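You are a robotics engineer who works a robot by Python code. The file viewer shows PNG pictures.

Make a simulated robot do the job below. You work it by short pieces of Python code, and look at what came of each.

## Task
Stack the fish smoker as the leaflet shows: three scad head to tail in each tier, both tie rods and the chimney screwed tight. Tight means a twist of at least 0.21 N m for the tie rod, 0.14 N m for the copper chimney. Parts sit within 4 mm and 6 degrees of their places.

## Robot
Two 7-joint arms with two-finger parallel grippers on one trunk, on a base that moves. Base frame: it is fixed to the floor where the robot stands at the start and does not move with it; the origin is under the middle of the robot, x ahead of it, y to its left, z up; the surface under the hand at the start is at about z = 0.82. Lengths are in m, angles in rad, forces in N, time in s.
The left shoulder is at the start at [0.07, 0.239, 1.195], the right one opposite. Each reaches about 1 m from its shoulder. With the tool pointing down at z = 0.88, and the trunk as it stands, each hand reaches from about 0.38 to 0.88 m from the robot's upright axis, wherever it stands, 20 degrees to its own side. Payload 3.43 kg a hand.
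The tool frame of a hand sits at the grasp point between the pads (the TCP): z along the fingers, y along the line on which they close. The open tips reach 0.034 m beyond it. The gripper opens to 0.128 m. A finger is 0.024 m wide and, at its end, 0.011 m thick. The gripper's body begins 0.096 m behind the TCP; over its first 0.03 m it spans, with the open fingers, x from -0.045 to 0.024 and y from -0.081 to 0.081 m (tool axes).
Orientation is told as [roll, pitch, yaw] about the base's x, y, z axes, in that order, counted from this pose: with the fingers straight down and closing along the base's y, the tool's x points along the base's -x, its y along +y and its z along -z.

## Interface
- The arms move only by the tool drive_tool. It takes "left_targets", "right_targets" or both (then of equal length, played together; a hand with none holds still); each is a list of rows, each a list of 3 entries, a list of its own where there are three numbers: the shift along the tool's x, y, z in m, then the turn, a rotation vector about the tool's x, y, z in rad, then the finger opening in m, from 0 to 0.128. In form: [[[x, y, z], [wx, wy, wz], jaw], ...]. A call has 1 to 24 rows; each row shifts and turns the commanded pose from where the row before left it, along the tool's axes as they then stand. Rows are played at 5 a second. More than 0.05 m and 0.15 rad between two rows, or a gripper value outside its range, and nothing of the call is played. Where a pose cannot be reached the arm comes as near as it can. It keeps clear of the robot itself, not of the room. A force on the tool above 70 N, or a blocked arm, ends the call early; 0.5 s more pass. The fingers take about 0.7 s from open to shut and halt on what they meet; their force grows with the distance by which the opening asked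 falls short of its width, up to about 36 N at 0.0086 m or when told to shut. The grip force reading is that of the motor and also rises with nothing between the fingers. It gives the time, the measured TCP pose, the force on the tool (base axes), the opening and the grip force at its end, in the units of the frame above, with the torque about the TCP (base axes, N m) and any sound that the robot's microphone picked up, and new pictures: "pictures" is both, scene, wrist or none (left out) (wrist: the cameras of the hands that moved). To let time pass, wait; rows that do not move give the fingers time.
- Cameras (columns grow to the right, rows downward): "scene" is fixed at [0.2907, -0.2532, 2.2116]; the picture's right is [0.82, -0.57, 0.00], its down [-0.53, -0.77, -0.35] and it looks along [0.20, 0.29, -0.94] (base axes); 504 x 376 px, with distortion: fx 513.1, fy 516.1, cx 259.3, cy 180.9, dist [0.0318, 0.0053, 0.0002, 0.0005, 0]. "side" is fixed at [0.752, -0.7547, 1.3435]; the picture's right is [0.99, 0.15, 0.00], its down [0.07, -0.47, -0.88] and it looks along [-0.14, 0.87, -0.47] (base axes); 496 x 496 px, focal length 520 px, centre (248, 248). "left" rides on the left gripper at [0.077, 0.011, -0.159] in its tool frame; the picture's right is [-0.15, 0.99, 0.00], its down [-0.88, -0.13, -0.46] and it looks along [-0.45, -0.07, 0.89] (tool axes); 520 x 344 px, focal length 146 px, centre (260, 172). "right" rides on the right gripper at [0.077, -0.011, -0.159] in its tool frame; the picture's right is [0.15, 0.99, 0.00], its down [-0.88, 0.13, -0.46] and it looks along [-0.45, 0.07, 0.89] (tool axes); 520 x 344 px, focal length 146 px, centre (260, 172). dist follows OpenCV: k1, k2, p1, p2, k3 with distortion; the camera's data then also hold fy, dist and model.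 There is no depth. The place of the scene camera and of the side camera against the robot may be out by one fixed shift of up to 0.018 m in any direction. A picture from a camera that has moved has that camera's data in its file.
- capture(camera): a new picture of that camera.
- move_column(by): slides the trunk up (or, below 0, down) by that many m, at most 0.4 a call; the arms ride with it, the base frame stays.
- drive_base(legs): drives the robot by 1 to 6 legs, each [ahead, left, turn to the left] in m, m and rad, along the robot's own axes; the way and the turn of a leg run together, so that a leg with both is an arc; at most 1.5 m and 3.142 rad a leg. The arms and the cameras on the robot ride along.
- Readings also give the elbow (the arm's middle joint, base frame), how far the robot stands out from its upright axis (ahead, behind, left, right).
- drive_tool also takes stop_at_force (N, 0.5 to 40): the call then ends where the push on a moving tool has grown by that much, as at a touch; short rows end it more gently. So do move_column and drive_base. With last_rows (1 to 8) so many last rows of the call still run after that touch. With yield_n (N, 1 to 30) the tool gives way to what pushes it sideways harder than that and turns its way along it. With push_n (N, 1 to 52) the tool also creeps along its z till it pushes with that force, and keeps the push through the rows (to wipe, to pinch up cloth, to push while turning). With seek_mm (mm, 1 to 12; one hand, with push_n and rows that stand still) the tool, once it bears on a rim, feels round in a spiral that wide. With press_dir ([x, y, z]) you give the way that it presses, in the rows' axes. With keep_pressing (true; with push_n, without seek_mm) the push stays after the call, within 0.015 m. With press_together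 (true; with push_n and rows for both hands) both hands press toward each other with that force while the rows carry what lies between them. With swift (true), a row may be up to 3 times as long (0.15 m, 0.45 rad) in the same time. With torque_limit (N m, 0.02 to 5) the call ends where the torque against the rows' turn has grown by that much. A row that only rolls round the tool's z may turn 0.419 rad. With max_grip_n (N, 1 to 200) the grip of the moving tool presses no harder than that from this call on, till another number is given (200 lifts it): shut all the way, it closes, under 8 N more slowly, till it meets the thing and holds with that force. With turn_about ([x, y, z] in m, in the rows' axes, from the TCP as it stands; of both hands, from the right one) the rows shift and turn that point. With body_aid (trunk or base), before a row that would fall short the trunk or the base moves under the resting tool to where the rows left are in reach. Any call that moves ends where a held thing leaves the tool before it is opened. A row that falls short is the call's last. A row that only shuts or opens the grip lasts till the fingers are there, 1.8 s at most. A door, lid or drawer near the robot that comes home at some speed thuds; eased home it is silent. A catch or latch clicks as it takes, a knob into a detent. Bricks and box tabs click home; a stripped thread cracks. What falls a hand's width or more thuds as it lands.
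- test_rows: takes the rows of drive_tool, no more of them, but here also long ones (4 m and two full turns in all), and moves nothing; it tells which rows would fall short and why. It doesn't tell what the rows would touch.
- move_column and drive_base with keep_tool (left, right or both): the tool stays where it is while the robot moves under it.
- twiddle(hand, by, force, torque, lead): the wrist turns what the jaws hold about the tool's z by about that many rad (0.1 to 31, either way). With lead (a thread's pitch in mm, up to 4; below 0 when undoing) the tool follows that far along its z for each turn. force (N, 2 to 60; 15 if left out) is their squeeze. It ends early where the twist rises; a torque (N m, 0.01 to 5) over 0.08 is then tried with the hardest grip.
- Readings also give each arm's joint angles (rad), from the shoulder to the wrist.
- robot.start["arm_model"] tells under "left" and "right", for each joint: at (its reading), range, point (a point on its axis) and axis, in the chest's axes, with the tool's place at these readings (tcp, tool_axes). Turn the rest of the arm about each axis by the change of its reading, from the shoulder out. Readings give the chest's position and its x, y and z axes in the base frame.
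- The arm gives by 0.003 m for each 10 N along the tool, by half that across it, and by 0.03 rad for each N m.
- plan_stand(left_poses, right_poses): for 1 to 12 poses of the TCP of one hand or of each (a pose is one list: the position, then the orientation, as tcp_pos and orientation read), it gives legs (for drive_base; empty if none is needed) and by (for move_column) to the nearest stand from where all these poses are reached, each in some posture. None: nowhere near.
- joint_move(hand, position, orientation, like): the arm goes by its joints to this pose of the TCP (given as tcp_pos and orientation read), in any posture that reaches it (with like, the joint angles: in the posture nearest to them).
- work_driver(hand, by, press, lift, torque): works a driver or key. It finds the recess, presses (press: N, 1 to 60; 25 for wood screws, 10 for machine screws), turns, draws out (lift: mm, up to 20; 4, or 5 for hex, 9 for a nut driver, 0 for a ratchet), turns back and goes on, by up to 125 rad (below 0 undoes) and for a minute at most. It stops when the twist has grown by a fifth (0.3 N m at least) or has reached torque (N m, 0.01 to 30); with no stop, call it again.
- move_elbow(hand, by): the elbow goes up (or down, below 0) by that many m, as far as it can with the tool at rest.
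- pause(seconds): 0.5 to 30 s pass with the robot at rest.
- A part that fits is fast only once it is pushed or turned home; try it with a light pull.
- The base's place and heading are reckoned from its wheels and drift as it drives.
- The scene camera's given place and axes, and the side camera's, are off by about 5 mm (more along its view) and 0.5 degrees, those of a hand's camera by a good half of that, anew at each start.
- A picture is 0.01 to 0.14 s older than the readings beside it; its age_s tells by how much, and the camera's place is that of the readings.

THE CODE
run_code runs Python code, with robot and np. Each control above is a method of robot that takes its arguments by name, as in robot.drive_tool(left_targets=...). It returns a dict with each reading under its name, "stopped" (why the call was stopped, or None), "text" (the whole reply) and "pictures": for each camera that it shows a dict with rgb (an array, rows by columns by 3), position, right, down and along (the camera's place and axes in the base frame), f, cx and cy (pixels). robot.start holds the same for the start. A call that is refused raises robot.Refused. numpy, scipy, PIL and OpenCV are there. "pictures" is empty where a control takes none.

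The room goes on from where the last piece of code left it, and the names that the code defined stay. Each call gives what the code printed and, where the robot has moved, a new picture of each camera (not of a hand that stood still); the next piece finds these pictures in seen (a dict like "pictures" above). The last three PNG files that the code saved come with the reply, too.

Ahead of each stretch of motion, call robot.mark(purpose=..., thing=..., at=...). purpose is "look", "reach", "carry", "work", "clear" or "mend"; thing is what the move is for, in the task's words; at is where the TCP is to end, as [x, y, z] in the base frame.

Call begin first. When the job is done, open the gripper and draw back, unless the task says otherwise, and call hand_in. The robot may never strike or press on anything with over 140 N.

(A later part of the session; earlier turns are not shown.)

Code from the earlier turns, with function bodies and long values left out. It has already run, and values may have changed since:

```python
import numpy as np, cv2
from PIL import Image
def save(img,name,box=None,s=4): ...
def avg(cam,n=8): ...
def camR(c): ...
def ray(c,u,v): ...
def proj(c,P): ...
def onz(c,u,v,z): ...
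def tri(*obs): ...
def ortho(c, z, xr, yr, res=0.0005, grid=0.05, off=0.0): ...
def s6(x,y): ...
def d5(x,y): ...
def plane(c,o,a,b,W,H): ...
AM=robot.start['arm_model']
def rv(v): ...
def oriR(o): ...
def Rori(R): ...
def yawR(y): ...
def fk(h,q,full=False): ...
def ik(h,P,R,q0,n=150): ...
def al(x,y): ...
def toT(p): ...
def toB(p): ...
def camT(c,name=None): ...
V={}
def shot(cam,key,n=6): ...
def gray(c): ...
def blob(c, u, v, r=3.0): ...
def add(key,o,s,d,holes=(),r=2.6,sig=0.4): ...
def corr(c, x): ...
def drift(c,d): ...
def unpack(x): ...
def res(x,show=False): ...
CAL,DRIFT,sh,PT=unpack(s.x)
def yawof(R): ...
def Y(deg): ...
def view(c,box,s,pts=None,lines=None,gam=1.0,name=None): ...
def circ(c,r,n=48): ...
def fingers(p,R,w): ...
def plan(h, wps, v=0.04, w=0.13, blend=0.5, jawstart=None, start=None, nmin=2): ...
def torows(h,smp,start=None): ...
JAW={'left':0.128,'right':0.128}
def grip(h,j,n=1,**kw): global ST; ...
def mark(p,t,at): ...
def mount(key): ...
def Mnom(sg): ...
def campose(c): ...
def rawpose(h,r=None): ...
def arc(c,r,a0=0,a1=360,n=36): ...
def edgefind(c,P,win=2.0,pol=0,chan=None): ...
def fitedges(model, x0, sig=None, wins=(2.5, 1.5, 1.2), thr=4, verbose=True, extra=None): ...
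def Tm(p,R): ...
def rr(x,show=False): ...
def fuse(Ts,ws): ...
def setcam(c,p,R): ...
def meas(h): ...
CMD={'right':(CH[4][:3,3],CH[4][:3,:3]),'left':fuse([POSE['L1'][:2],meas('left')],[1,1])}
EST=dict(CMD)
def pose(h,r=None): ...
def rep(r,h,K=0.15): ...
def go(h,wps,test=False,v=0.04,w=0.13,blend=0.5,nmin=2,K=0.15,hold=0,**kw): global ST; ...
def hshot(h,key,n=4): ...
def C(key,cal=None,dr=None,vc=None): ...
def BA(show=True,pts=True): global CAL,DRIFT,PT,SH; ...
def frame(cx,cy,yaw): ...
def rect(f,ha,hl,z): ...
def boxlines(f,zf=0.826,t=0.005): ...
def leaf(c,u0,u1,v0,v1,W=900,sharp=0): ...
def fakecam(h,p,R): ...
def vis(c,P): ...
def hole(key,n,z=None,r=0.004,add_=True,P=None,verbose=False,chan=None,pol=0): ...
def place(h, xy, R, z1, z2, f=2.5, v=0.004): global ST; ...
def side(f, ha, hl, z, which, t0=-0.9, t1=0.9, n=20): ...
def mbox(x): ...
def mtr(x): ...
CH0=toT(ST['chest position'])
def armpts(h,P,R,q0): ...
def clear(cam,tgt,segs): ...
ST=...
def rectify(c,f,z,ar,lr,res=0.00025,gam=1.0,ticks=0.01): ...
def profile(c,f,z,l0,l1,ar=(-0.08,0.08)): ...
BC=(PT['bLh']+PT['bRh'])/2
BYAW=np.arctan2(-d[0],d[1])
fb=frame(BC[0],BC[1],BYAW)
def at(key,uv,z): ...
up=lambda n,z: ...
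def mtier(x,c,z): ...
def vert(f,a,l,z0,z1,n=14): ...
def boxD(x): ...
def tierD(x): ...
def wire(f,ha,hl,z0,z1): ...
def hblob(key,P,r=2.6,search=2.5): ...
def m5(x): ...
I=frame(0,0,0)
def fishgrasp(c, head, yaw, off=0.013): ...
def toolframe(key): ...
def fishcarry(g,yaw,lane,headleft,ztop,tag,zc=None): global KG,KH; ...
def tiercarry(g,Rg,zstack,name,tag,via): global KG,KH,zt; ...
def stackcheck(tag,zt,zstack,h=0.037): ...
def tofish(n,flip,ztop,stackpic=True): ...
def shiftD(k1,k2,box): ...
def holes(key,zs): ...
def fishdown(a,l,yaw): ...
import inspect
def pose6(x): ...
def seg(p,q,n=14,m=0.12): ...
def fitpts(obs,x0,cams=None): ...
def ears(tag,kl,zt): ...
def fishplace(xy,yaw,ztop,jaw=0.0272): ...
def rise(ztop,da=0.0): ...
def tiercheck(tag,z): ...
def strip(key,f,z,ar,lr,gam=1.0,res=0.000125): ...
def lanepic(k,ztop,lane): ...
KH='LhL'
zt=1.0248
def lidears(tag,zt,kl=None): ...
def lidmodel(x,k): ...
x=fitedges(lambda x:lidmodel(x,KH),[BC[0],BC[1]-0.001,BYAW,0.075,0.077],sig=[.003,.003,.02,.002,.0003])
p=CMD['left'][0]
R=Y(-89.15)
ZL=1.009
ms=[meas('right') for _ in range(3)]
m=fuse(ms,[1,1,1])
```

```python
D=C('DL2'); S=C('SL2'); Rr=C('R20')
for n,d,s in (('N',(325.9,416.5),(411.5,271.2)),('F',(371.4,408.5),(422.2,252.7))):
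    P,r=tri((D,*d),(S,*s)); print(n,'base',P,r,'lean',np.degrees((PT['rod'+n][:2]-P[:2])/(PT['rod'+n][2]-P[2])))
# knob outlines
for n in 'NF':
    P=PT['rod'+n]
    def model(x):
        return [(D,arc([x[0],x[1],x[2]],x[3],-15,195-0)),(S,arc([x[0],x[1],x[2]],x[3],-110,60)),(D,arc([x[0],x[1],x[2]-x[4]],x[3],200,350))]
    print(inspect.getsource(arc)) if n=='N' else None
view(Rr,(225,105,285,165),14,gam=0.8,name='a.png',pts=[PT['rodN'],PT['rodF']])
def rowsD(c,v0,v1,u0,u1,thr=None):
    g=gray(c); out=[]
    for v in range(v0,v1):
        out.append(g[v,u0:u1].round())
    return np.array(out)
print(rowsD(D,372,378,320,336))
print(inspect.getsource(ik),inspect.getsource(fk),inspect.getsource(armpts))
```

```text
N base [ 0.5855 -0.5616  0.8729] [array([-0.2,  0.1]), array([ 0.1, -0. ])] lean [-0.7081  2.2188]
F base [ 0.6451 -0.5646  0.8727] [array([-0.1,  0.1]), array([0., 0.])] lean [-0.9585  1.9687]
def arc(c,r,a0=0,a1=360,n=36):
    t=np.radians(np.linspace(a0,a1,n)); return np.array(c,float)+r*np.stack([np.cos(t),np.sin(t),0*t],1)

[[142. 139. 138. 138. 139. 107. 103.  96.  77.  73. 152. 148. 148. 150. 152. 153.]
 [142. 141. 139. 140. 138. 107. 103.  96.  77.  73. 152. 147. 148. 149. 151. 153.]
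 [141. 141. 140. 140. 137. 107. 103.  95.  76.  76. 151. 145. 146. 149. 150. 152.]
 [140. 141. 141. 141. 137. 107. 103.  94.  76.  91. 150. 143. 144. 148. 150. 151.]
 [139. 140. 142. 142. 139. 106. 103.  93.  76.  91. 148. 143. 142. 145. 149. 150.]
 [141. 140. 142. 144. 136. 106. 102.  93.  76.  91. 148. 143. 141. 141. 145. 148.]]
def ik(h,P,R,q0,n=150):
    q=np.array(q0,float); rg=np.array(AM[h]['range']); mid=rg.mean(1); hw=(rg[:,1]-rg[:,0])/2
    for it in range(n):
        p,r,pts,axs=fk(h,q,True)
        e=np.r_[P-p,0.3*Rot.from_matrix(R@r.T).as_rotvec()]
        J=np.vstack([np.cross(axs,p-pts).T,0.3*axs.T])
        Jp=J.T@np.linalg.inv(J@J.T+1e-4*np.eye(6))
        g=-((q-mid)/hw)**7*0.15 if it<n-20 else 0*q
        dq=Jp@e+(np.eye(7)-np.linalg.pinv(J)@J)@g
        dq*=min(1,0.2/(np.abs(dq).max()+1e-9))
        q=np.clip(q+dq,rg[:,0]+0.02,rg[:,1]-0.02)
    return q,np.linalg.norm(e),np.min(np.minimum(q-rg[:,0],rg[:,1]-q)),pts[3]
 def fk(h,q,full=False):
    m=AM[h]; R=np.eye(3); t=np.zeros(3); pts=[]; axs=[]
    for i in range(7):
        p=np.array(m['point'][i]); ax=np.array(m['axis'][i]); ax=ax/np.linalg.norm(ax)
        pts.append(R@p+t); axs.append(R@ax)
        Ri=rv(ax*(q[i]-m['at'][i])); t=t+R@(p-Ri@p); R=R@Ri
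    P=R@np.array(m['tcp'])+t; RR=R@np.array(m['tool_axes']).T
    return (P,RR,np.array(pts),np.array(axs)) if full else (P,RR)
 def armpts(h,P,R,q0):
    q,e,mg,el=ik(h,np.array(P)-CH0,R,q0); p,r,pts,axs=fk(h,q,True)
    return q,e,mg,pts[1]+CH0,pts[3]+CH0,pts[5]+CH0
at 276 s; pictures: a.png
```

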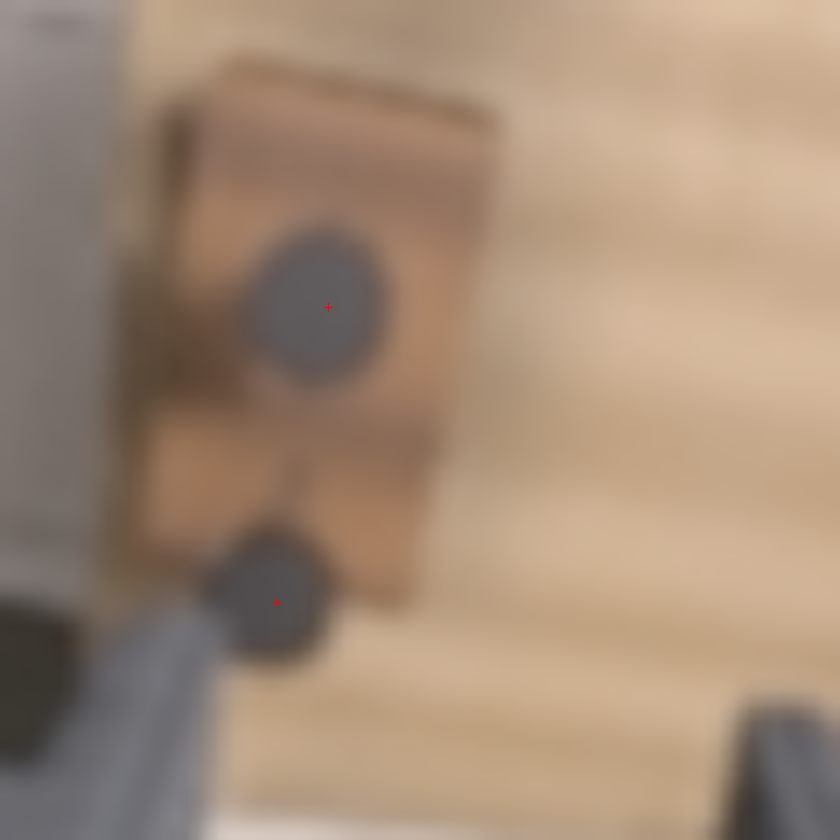

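```python
print(np.array(AM['right']['range'])); print(CH0, D['position'], toT(ST['right_elbow']) if 'right_elbow' in ST else [k for k in ST])
q=np.array(ST['right_joint angles'])
print(armpts('right',CMD['right'][0],Y(0),q))
for P in [(0.584,-0.558,1.0),(0.584,-0.558,1.1),(0.57,-0.45,1.2),(0.5456,-0.3188,1.2),(0.5456,-0.3188,1.045),(0.543,-0.135,1.2),(0.543,-0.135,1.045),(0.711,-0.3525,0.89),(0.583,-0.227,1.08)]:
    q,e,mg,sh,el,wr=armpts('right',P,Y(0),q); print(P,q.round(2),round(e,4),round(mg,2),'el',el.round(2),proj(D,el).round(),'wr',proj(D,wr).round())
print(proj(D,up('bRh',1.01)),proj(D,up('bRh',1.15)),proj(D,up('bLh',1.01)),proj(D,up('bLh',1.15)))
```

```text
[[-1.1519  2.9671]
 [-0.4014  2.5656]
 [-2.5656  2.5656]
 [ 0.0349  2.5133]
 [-2.8623  2.8623]
 [-2.0071  2.0071]
 [-3.002   3.002 ]]
[ 0.1053 -0.1785  1.1905] [ 0.3746 -0.9865  1.3497] [ 0.3732 -0.7695  1.3409]
(array([ 2.3517,  1.0051, -1.8666,  1.8969, -1.0618,  1.7968, -2.2538]), np.float64(9.470460869091391e-17), np.float64(0.2103725284555673), array([ 0.1711, -0.4186,  1.191 ]), array([ 0.3591, -0.7636,  1.3649]), array([ 0.5859, -0.5299,  1.4558]))
(0.584, -0.558, 1.0) [ 1.8   1.2  -1.73  2.12 -1.47  1.58 -2.22] 0.0 0.39 el [ 0.35 -0.81  1.23] [ 79. 320.] wr [347. 117.]
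(0.584, -0.558, 1.1) [ 2.09  1.15 -1.81  2.05 -1.27  1.69 -2.25] 0.0 0.31 el [ 0.35 -0.8   1.29] [ 45. 180.] wr [357.  -6.]
(0.57, -0.45, 1.2) [ 2.29  0.9  -1.8   2.02 -1.02  1.69 -2.04] 0.0 0.32 el [ 0.39 -0.73  1.38] [ 128. -105.] wr [ 298. -134.]
(0.5456, -0.3188, 1.2) [ 2.26  0.63 -1.71  2.05 -0.96  1.56 -1.76] 0.0 0.44 el [ 0.46 -0.64  1.42] [ 224. -172.] wr [ 236. -113.]
(0.5456, -0.3188, 1.045) [ 1.94  0.65 -1.74  2.25 -1.3   1.44 -1.59] 0.0 0.26 el [ 0.51 -0.65  1.32] [312.  31.] wr [238.  39.]
(0.543, -0.135, 1.2) [ 2.22  0.2  -1.66  1.81 -0.93  1.47 -1.59] 0.0 0.53 el [ 0.51 -0.47  1.45] [ 240. -161.] wr [202. -94.]
(0.543, -0.135, 1.045) [ 1.94  0.19 -1.72  1.99 -1.26  1.36 -1.39] 0.0 0.52 el [ 0.57 -0.47  1.34] [301. -16.] wr [207.  27.]
(0.711, -0.3525, 0.89) [ 1.56  0.61 -1.74  1.74 -1.6   1.4  -2.01] 0.0 0.61 el [ 0.54 -0.64  1.18] [334. 211.] wr [361. 156.]
(0.583, -0.227, 1.08) [ 2.    0.41 -1.73  2.01 -1.21  1.42 -1.6 ] 0.0 0.5 el [ 0.54 -0.56  1.35] [311. -32.] wr [248.   3.]
[241.6604 235.2507] [240.1352 142.4037] [213.826  191.6391] [210.4742 112.389 ]
at 276 s; pictures: none, as the robot has not moved
```

```python
def go2(wl,wr,vl=0.04,vr=0.04,K=0.15,**kw):
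    global ST
    sl=plan('left',wl,vl,0.13,0.5,JAW['left']); sr=plan('right',wr,vr,0.13,0.5,JAW['right'])
    n=max(len(sl),len(sr)); sl+=[sl[-1]]*(n-len(sl)); sr+=[sr[-1]]*(n-len(sr))
    rl=torows('left',sl); rr=torows('right',sr)
    for i in range(0,n,24):
        ST=robot.drive_tool(left_targets=rl[i:i+24],right_targets=rr[i:i+24],**kw)
        if ST['stopped']: break
    for h,s in (('left',sl),('right',sr)):
        JAW[h]=s[-1][2]; CMD[h]=s[-1][:2]; rep(ST,h,K)
    return ST
p,R=CMD['left']
mark('clear','lid',(0.50,0.10,1.09))
grip('left',0.030)
gN=np.array([0.5842,-0.5585,0.9997])
mark('reach','tie rod',gN)
go2([((p[0],p[1],1.10),R,None),((0.50,0.10,1.10),R,None)],[((gN[0],gN[1],1.08),Y(0),0.048),((gN[0],gN[1],1.035),Y(0),0.048)],vl=0.035,vr=0.022)
c=hshot('right','R21',6); shot('side','D21',12); shot('scene','S21',10)
for z in (1.009,1.0095,1.010): lidears('21',z)
print(tri((C('D21'),*hblob('D21',up('bRh',1.0095),r=3.2)),(C('S21'),*hblob('S21',up('bRh',1.0095),r=2.4))))
print(tri((C('D21'),*hblob('D21',up('bLh',1.0095),r=3.0)),(C('S21'),*hblob('S21',up('bLh',1.0095),r=2.4))))
def rodw(T,B,r=0.015,h=0.0142):
    T=np.array(T);B=np.array(B); d=(B-T)/np.linalg.norm(B-T)
    return [circ(T,r),circ(T+d*h,r),np.array([T+d*h,B])]
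view(c,(215,100,305,190),10,gam=0.7,name='a.png',lines=rodw(PT['rodN'],(0.5855,-0.5616,0.8729)))
view(C('D21'),(172,150,298,345),7,gam=0.65,name='b.png');
```

```text
left t 276.9 p [ 0.5287 -0.2274  1.0453] rpy [ -0.05   0.01 -89.21] (meas-cmd [-0.1  0.2 -0.1] [ 0.5  1.6 -1.6] ) w 0.0304 grip 0.1 F [ 0.9 -0.3  0.1] T [ 0.009 -0.004  0.01 ] q [ 1.72  0.18 -1.48  2.04  1.75 -1.6   0.31] stopped: None
left t 280.8 p [0.4992 0.1    1.0995] rpy [ -0.03  -0.   -89.19] (meas-cmd [-1.7 -0.1 -0.9] [ 0.   0.9 -0.9] ) w 0.0304 grip 0.1 F [-0.3  0.1  0.7] T [ 0.006 -0.035 -0.03 ] q [ 1.74  1.04 -1.28  2.38  1.95 -1.8  -0.16] stopped: None
right t 280.8 p [ 0.5839 -0.558   1.0357] rpy [0.1  0.04 0.06] (meas-cmd [-0.5  0.9  1.3] [3.3 1.3 2. ] ) w 0.0482 grip 0.1 F [-0.9  0.1 -0.1] T [0.012 0.028 0.01 ] q [ 1.89  1.19 -1.75  2.12 -1.4   1.61 -2.23] stopped: None
S21 bLh [0.25 0.32 0.  ] 
S21 bRh [-0.06  0.34  0.  ] 
D21 bRh [ 0.46 -6.26  0.  ] a (if l=-1): 1.81
S21 bLh [0.1  0.24 0.  ] 
S21 bRh [-0.22  0.33  0.  ] 
D21 bRh [-0.53 -6.55  0.  ] a (if l=-1): 0.89
S21 bLh [-0.06  0.15  0.  ] 
S21 bRh [-0.38  0.32  0.  ] 
D21 bRh [-0.78 -7.52  0.  ] a (if l=-1): 0.89
(array([ 0.5468, -0.3185,  1.0059]), [array([-0.1,  0. ]), array([ 0., -0.])])
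(array([ 0.5408, -0.135 ,  1.0093]), [array([ 1.1, -0.4]), array([-0.5,  0.8])])
at 281 s; pictures: scene, right, left, side, a.png, b.png
```

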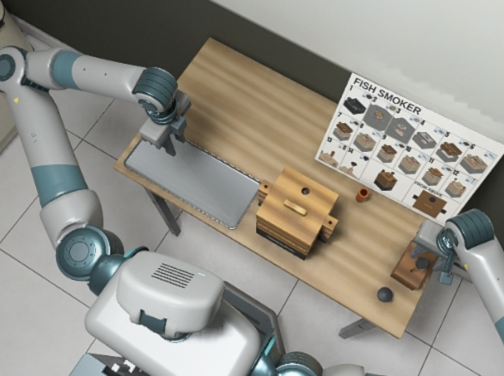

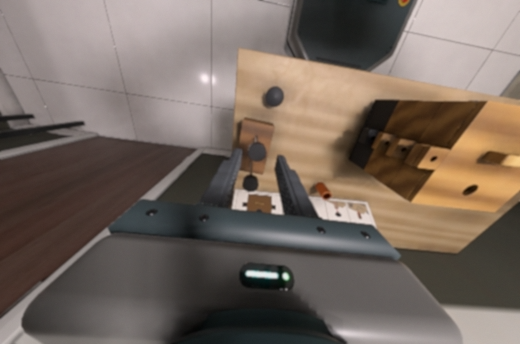

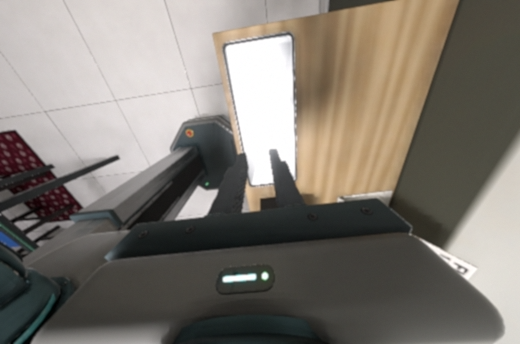

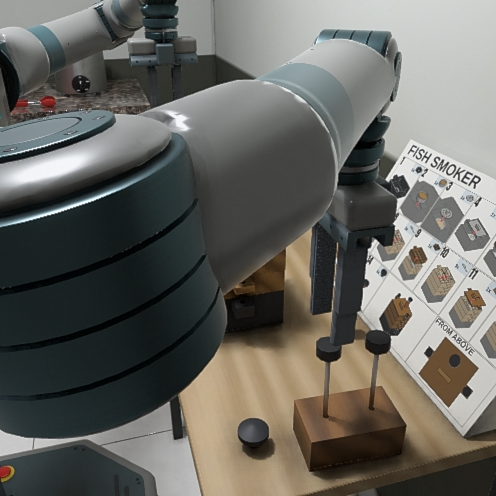

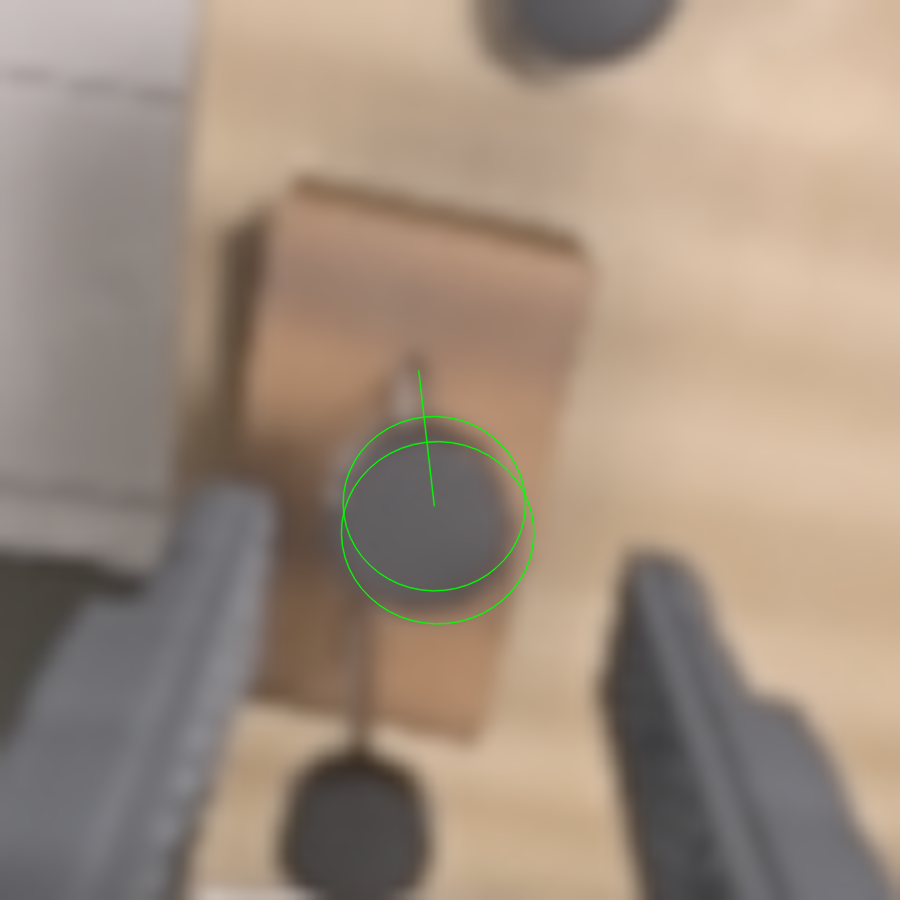

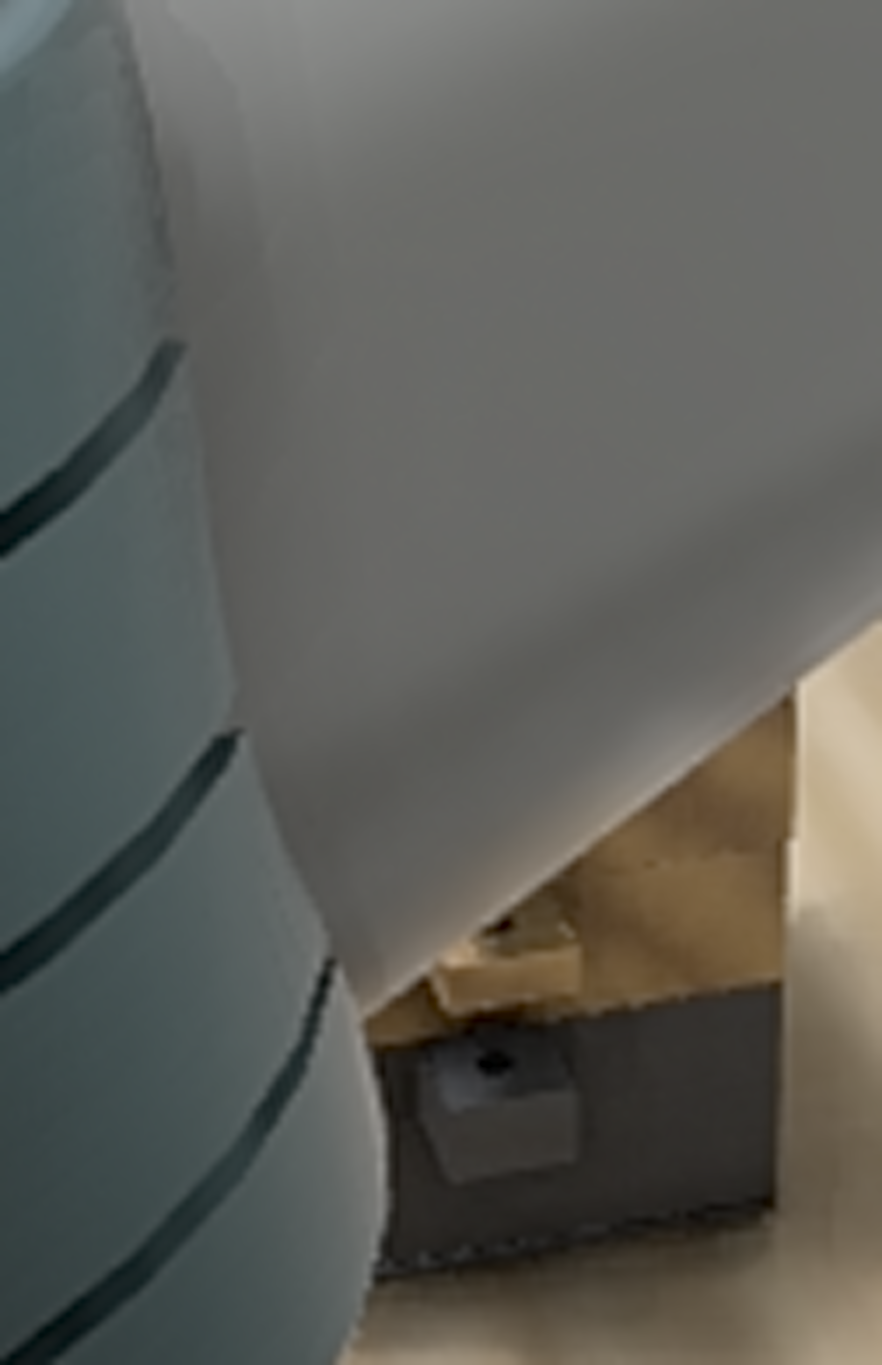

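```python
def knobfit(key,P,r=0.0147,h=0.0142,verbose=True):
    # silhouette of an upright disc seen from a camera: top circle on the far side, bottom circle on the near side
    c=C(key); P=np.array(P); d=P[:2]-c['position'][:2]; az=np.degrees(np.arctan2(d[1],d[0]))
    def model(x):
        return [(c,arc([x[0],x[1],P[2]],x[2],az-90,az+90,24)),(c,arc([x[0],x[1],P[2]-h],x[2],az+90,az+270,24))]
    x=fitedges(model,[P[0],P[1],r],sig=[.004,.004,.001],wins=(3,2,1.2),verbose=verbose); return x
for k in ('R21','R20','SL2','DL2'):
    for n in 'NF':
        print(k,n,end=' '); knobfit(k,PT['rod'+n])
p,R=EST['right']
view(C('D21'),(290,260,400,430),7,gam=0.65,name='a.png',lines=fingers(p,R,ST['right_width'])+rodw(PT['rodN'],(0.5855,-0.5616,0.8729)))
Image.fromarray(rectify(C('R21'),I,0.975,(0.55,0.68),(-0.60,-0.52),0.00012,gam=0.8)).save('b.png')
```

```text
R21 N fit [ 0.5841 -0.5592  0.0138] sd [0.0002 0.0002 0.0001]
R21 F fit [ 0.6445 -0.5633  0.0132] sd [0.0002 0.0001 0.0001]
R20 N fit [ 0.5855 -0.5594  0.0136] sd [0.0002 0.0003 0.0002]
R20 F fit [ 0.6447 -0.5625  0.0131] sd [0.0002 0.0003 0.0002]
SL2 N fit [ 0.585  -0.5583  0.0137] sd [0.0002 0.0002 0.0002]
SL2 F fit [ 0.6444 -0.5622  0.0138] sd [0.0002 0.0002 0.0001]
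DL2 N fit [ 0.5843 -0.5575  0.0139] sd [0.0001 0.0001 0.0001]
DL2 F fit [ 0.644  -0.561   0.0139] sd [0.0001 0.0002 0.0001]
at 281 s; pictures: a.png, b.png
```

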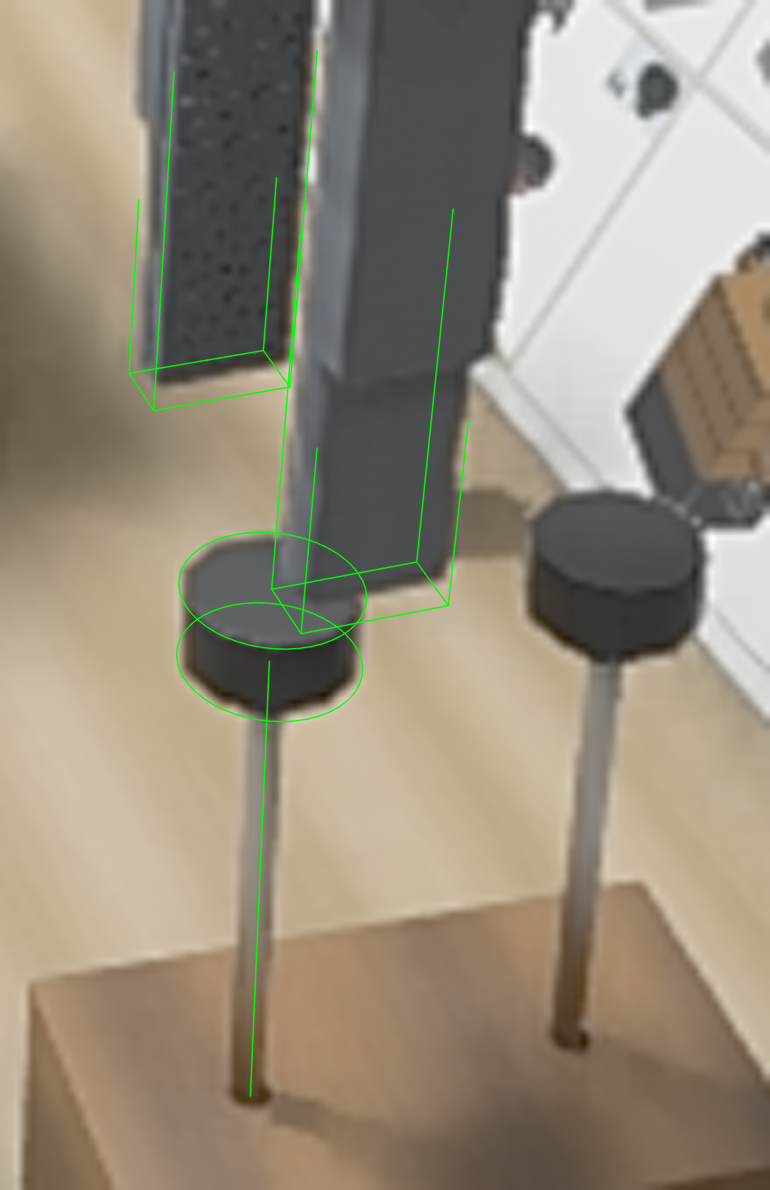

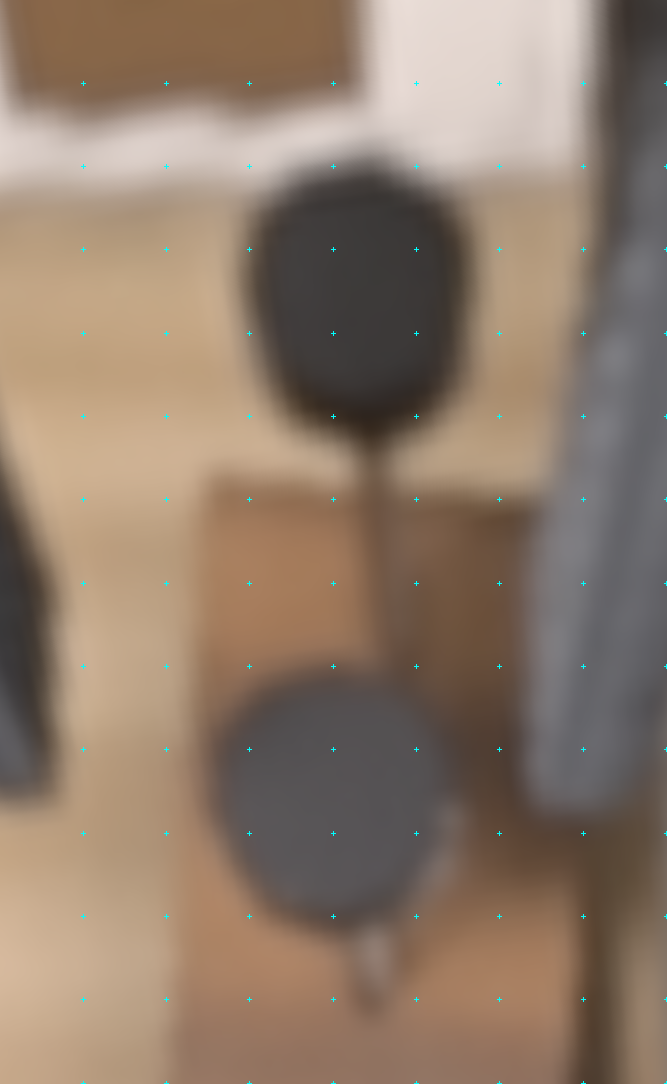

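```python
gN=np.array([0.5848,-0.5628,0.9968])
mark('reach','tie rod',gN)
go('right',[((gN[0],gN[1],1.022),Y(0),0.046),(gN,Y(0),0.042)],v=0.012,stop_at_force=4)
if not ST['stopped']:
    grip('right',0.0,n=2,max_grip_n=200)
c=hshot('right','R22',6); shot('side','D22',12)
p,R=EST['right']
view(C('D22'),(290,260,400,430),7,gam=0.65,name='a.png',lines=fingers(p+[0,0,0.0017],R,ST['right_width'])+[np.array([[p[0],p[1],0.966],[p[0],p[1],0.873]])])
view(c,(215,100,305,190),10,gam=0.7,name='b.png',lines=rodw((p[0],p[1],0.9803),(p[0],p[1],0.8729),r=0.0139));
```

```text
right t 282.8 p [ 0.5849 -0.5618  0.9963] rpy [-0.1   0.05  0.13] (meas-cmd [ 0.1  2.  -1. ] [-3.6  1.9  4.5] ) w 0.0417 grip 0.0 F [0.4 0.1 0. ] T [-0.041  0.007 -0.03 ] q [ 1.84  1.2  -1.8   2.13 -1.48  1.54 -2.23] stopped: None
right t 283.6 p [ 0.5847 -0.5618  0.9962] rpy [-0.13  0.02  0.15] (meas-cmd [-0.2  1.4 -0.8] [-3.5  0.2  3.9] ) w 0.0285 grip 36.2 F [0.5 0.4 0.8] T [ 0.004 -0.067  0.   ] q [ 1.84  1.2  -1.8   2.13 -1.48  1.54 -2.23] stopped: None
at 284 s; pictures: scene, right, side, a.png, b.png
```

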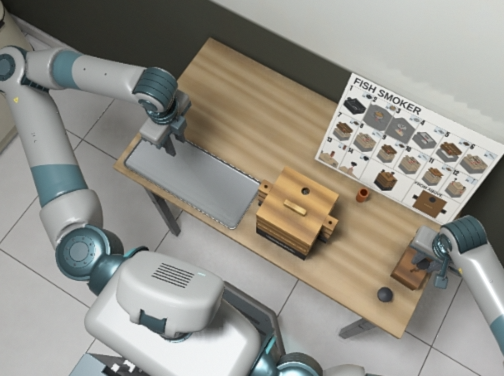

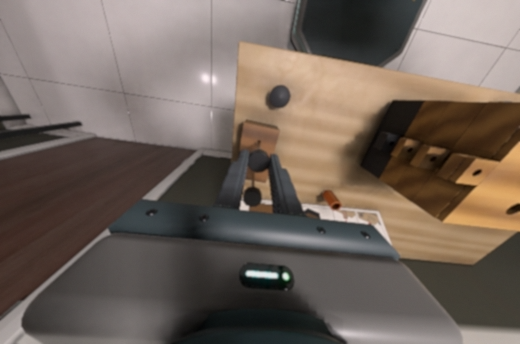

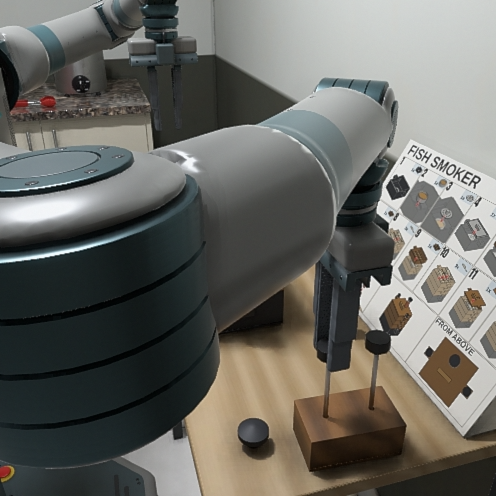

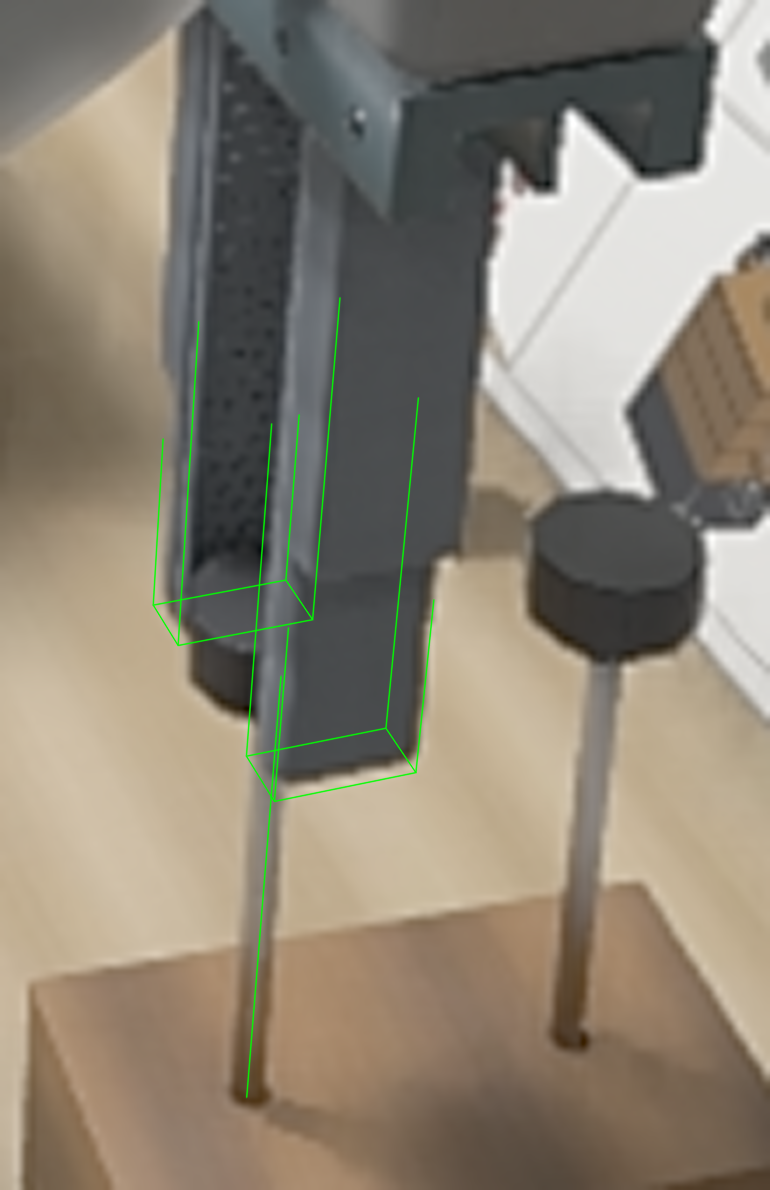

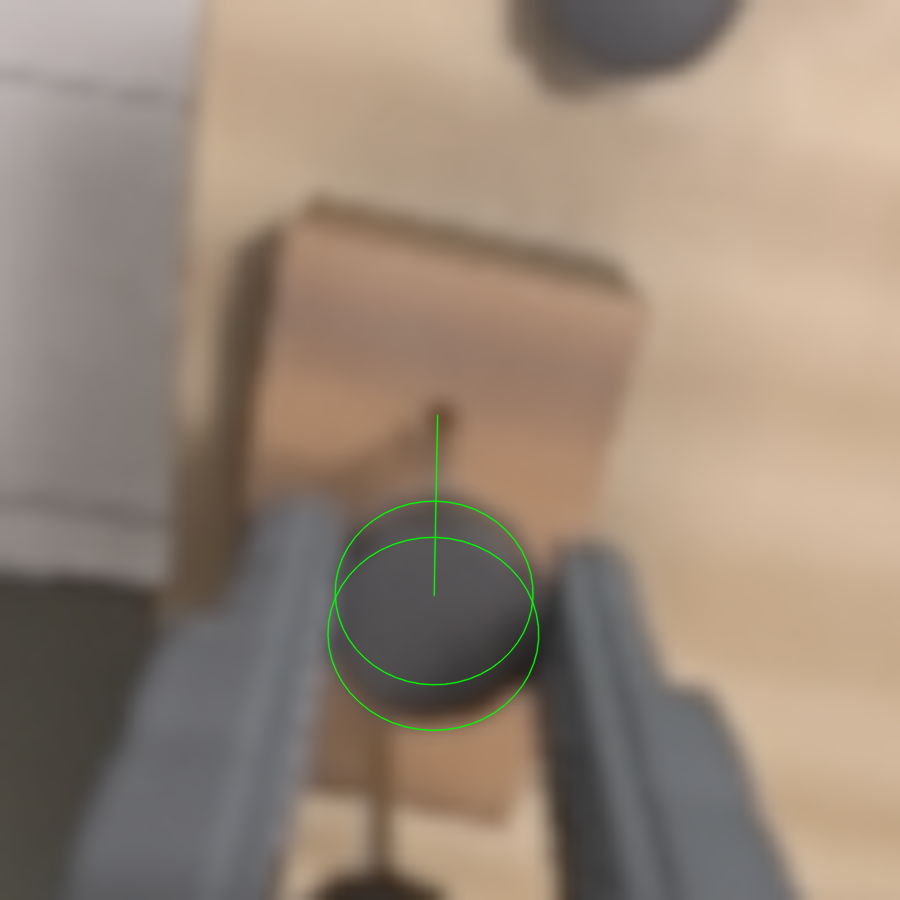

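```python
p,R=CMD['right']
mark('carry','tie rod',(0.5456,-0.3188,1.05))
go('right',[((p[0]+0.0005,p[1],1.05),R,None)],v=0.012,stop_at_force=4)
print(ST['text'][-300:] if ST['stopped'] else '')
if not ST['stopped']:
    hshot('right','R23',4); shot('side','D23',8)
    go('right',[((p[0]-0.003,p[1]+0.01,1.13),R,None),((0.555,-0.40,1.205),Y(0),None),((0.5455,-0.3188,1.207),Y(0),None),((0.5455,-0.3188,1.195),Y(0),None)],v=0.03,hold=3)
    c=hshot('right','R24',8); shot('side','D24',12); shot('scene','S24',8)
    p,R=EST['right']
    view(C('D23'),(290,220,400,430),5,gam=0.65,name='c.png')
    view(C('D24'),(200,60,290,330),5,gam=0.65,name='a.png',lines=[np.array([up('bRh',1.16),up('bRh',0.892)])])
    view(c,(225,110,295,180),12,gam=0.7,name='b.png')
```

```text
right t 286.4 p [ 0.5851 -0.5618  1.0489] rpy [-0.11  0.09  0.15] (meas-cmd [-0.3  1.1 -2.2] [-1.6  2.4  2.8] ) w 0.0285 grip 35.5 F [-0.4 -0.4  0. ] T [0.017 0.014 0.03 ] q [ 1.91  1.19 -1.73  2.1  -1.39  1.64 -2.24] stopped: None

right t 290.5 p [ 0.5459 -0.3183  1.1951] rpy [ 0.11 -0.01  0.09] (meas-cmd [0.9 0.9 0.1] [ 4.  -0.2  3. ] ) w 0.0285 grip 35.8 F [ 0.7 -0.6 -0.7] T [ 0.009 -0.004 -0.01 ] q [ 2.15  0.64 -1.58  2.08 -1.    1.64 -1.7 ] stopped: None
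at 291 s; pictures: scene, right, side, c.png, a.png, b.png
```

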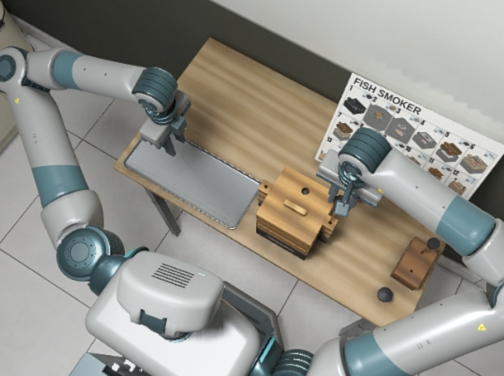

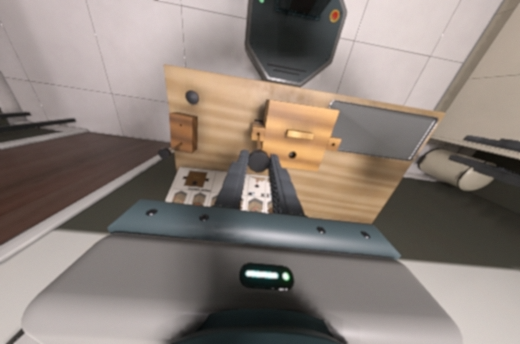

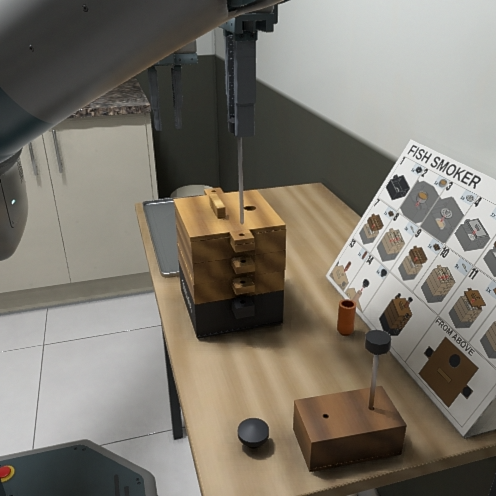

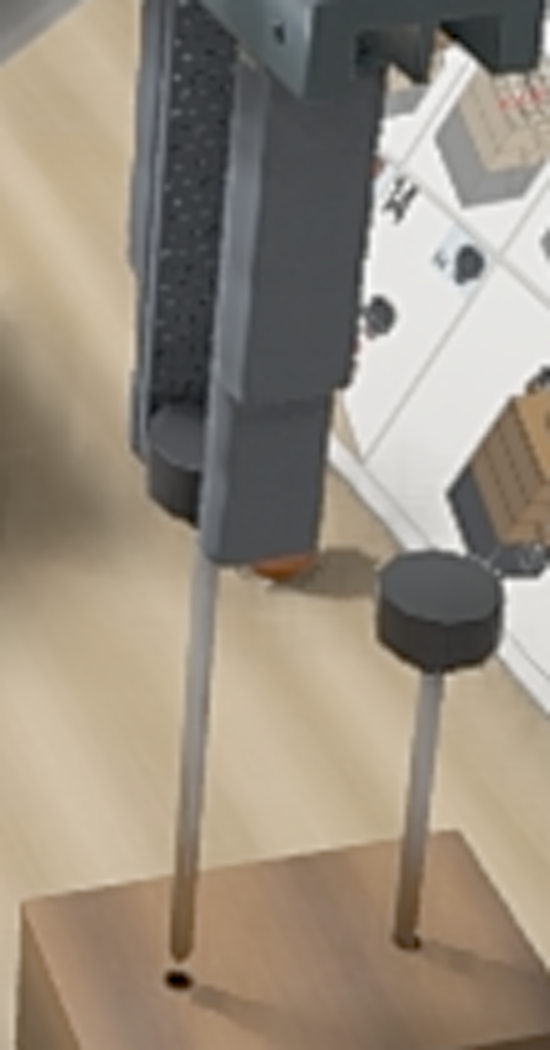

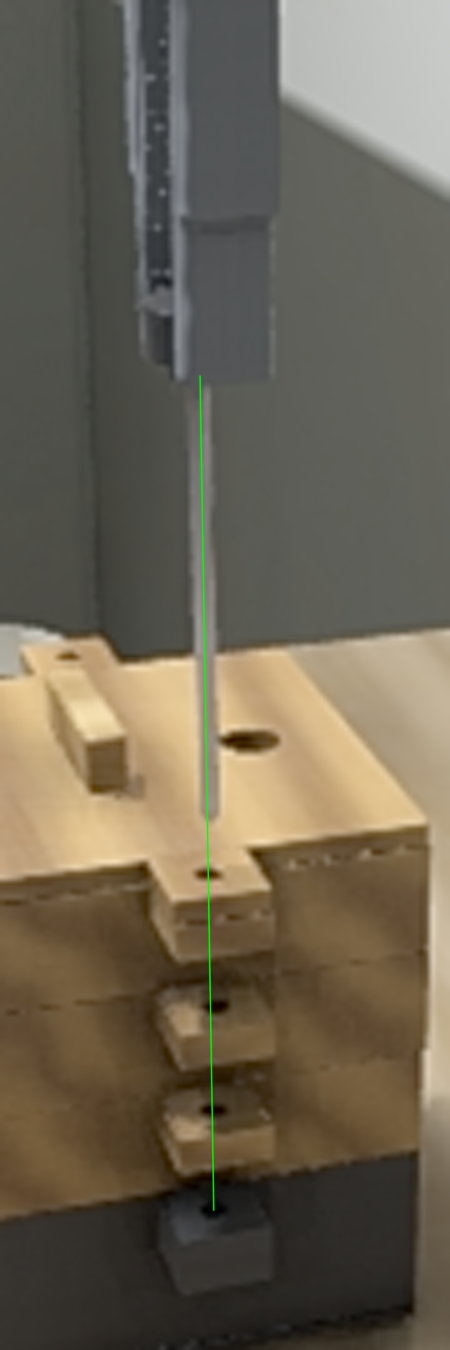

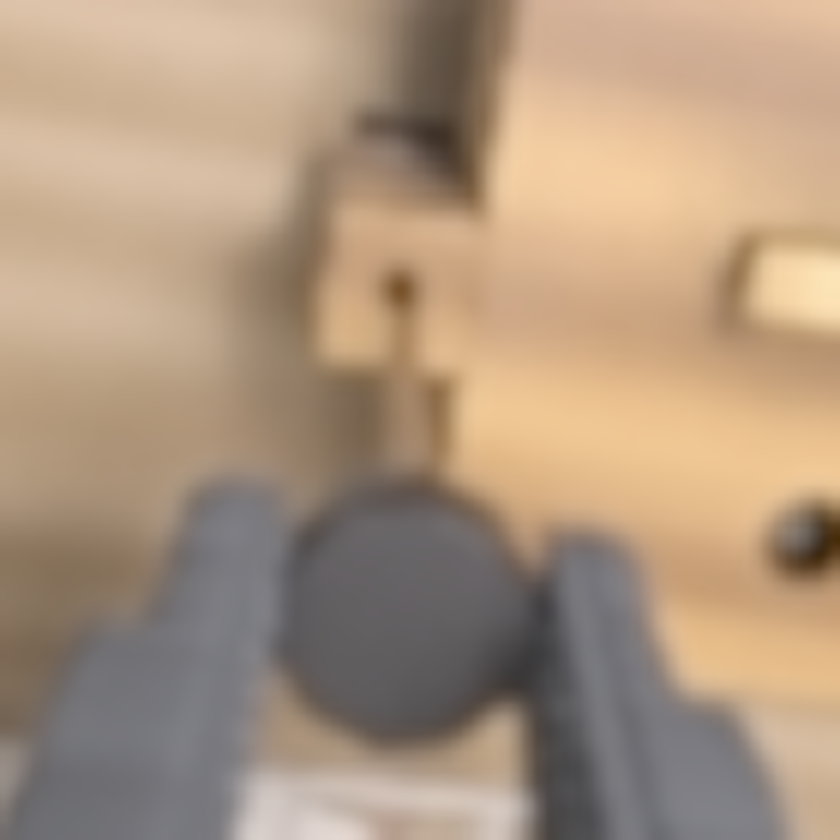

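```python
Image.fromarray(np.hstack([view(C('S24'),(310,190,360,240),16,gam=0.7),view(C('S24'),(310,190,360,240),16,gam=0.7,lines=[np.array([up('bRh',1.16),up('bRh',1.0095)])])])).save('a.png')
Image.fromarray(np.hstack([rectify(C('R24'),fb,1.0095,(-0.03,0.07),(-0.125,-0.06),0.0001,gam=0.8),rectify(C('S24'),fb,1.0095,(-0.03,0.07),(-0.125,-0.06),0.0001,gam=0.8)])).save('b.png')
def rodline(key,v0,v1,P0,half=5):
    # centre of the shaft in each picture row of the side camera, as an offset in a from the upright line through P0
    c=C(key); img=c['flt']; out=[]
    zs=np.linspace(0.88,1.2,200); uv=proj(c,np.array([[P0[0],P0[1],z] for z in zs]))
    for v in range(v0,v1):
        z=np.interp(v+.5,uv[::-1,1],zs[::-1]); u=np.interp(v+.5,uv[::-1,1],uv[::-1,0]); x0=int(u)
        xs=np.arange(x0-half,x0+half+1); row=img[v,xs]
        bg=row[:2].mean(0)*(1-np.linspace(0,1,len(xs)))[:,None]+row[-2:].mean(0)*np.linspace(0,1,len(xs))[:,None]
        w=np.linalg.norm(row-bg,axis=1); w=np.clip(w/np.sort(w)[-3],0,1); w[w<0.25]=0
        uc=(w*(xs+.5)).sum()/w.sum(); s=np.linalg.norm(proj(c,[P0[0]+0.001,P0[1],z])-proj(c,[P0[0],P0[1],z]))
        out.append((z,(uc-u)/s,w.sum()/s))
    return np.array(out)
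o=rodline('D24',140,222,PT['bRh']); k=np.polyfit(o[:,0],o[:,1],1); print(np.polyval(k,[1.16,1.03]),np.degrees(k[0]/1000),o[:,2].mean()); print(o[::8].round(3))
D=C('D24'); 
for z in np.arange(1.024,1.034,0.002): print(z,proj(D,up('bRh',z)))
print(gray(D)[219:227,238:246].round())
```

```text
[-0.76    1.0553] -0.8000791117235523 6.241672450906833
[[ 1.153 -0.28   6.818]
 [ 1.142 -0.559  5.953]
 [ 1.13  -0.168  6.104]
 [ 1.119 -0.717  5.659]
 [ 1.107 -0.185  6.303]
 [ 1.096 -0.033  6.39 ]
 [ 1.084  0.427  6.264]
 [ 1.071 -0.007  5.527]
 [ 1.059  0.823  5.776]
 [ 1.047  1.19   5.997]
 [ 1.034  1.205  6.242]]
1.024 [241.5196 226.6788]
1.026 [241.4993 225.4423]
1.028 [241.4789 224.2028]
1.03 [241.4585 222.9603]
1.032 [241.4381 221.7147]
1.034 [241.4176 220.466 ]
[[140. 150. 107. 106. 106. 112. 173. 168.]
 [138. 146. 107. 109. 110. 112. 171. 167.]
 [134. 140. 104. 108. 109. 111. 168. 165.]
 [132. 140. 104. 100. 100. 107. 164. 163.]
 [132. 140. 127.  98.  97. 130. 159. 158.]
 [127. 137. 140. 126. 125. 156. 158. 156.]
 [127. 135. 140. 140. 144. 153. 155. 156.]
 [127. 129. 135. 137. 139. 145. 153. 157.]]
at 291 s; pictures: a.png, b.png
```

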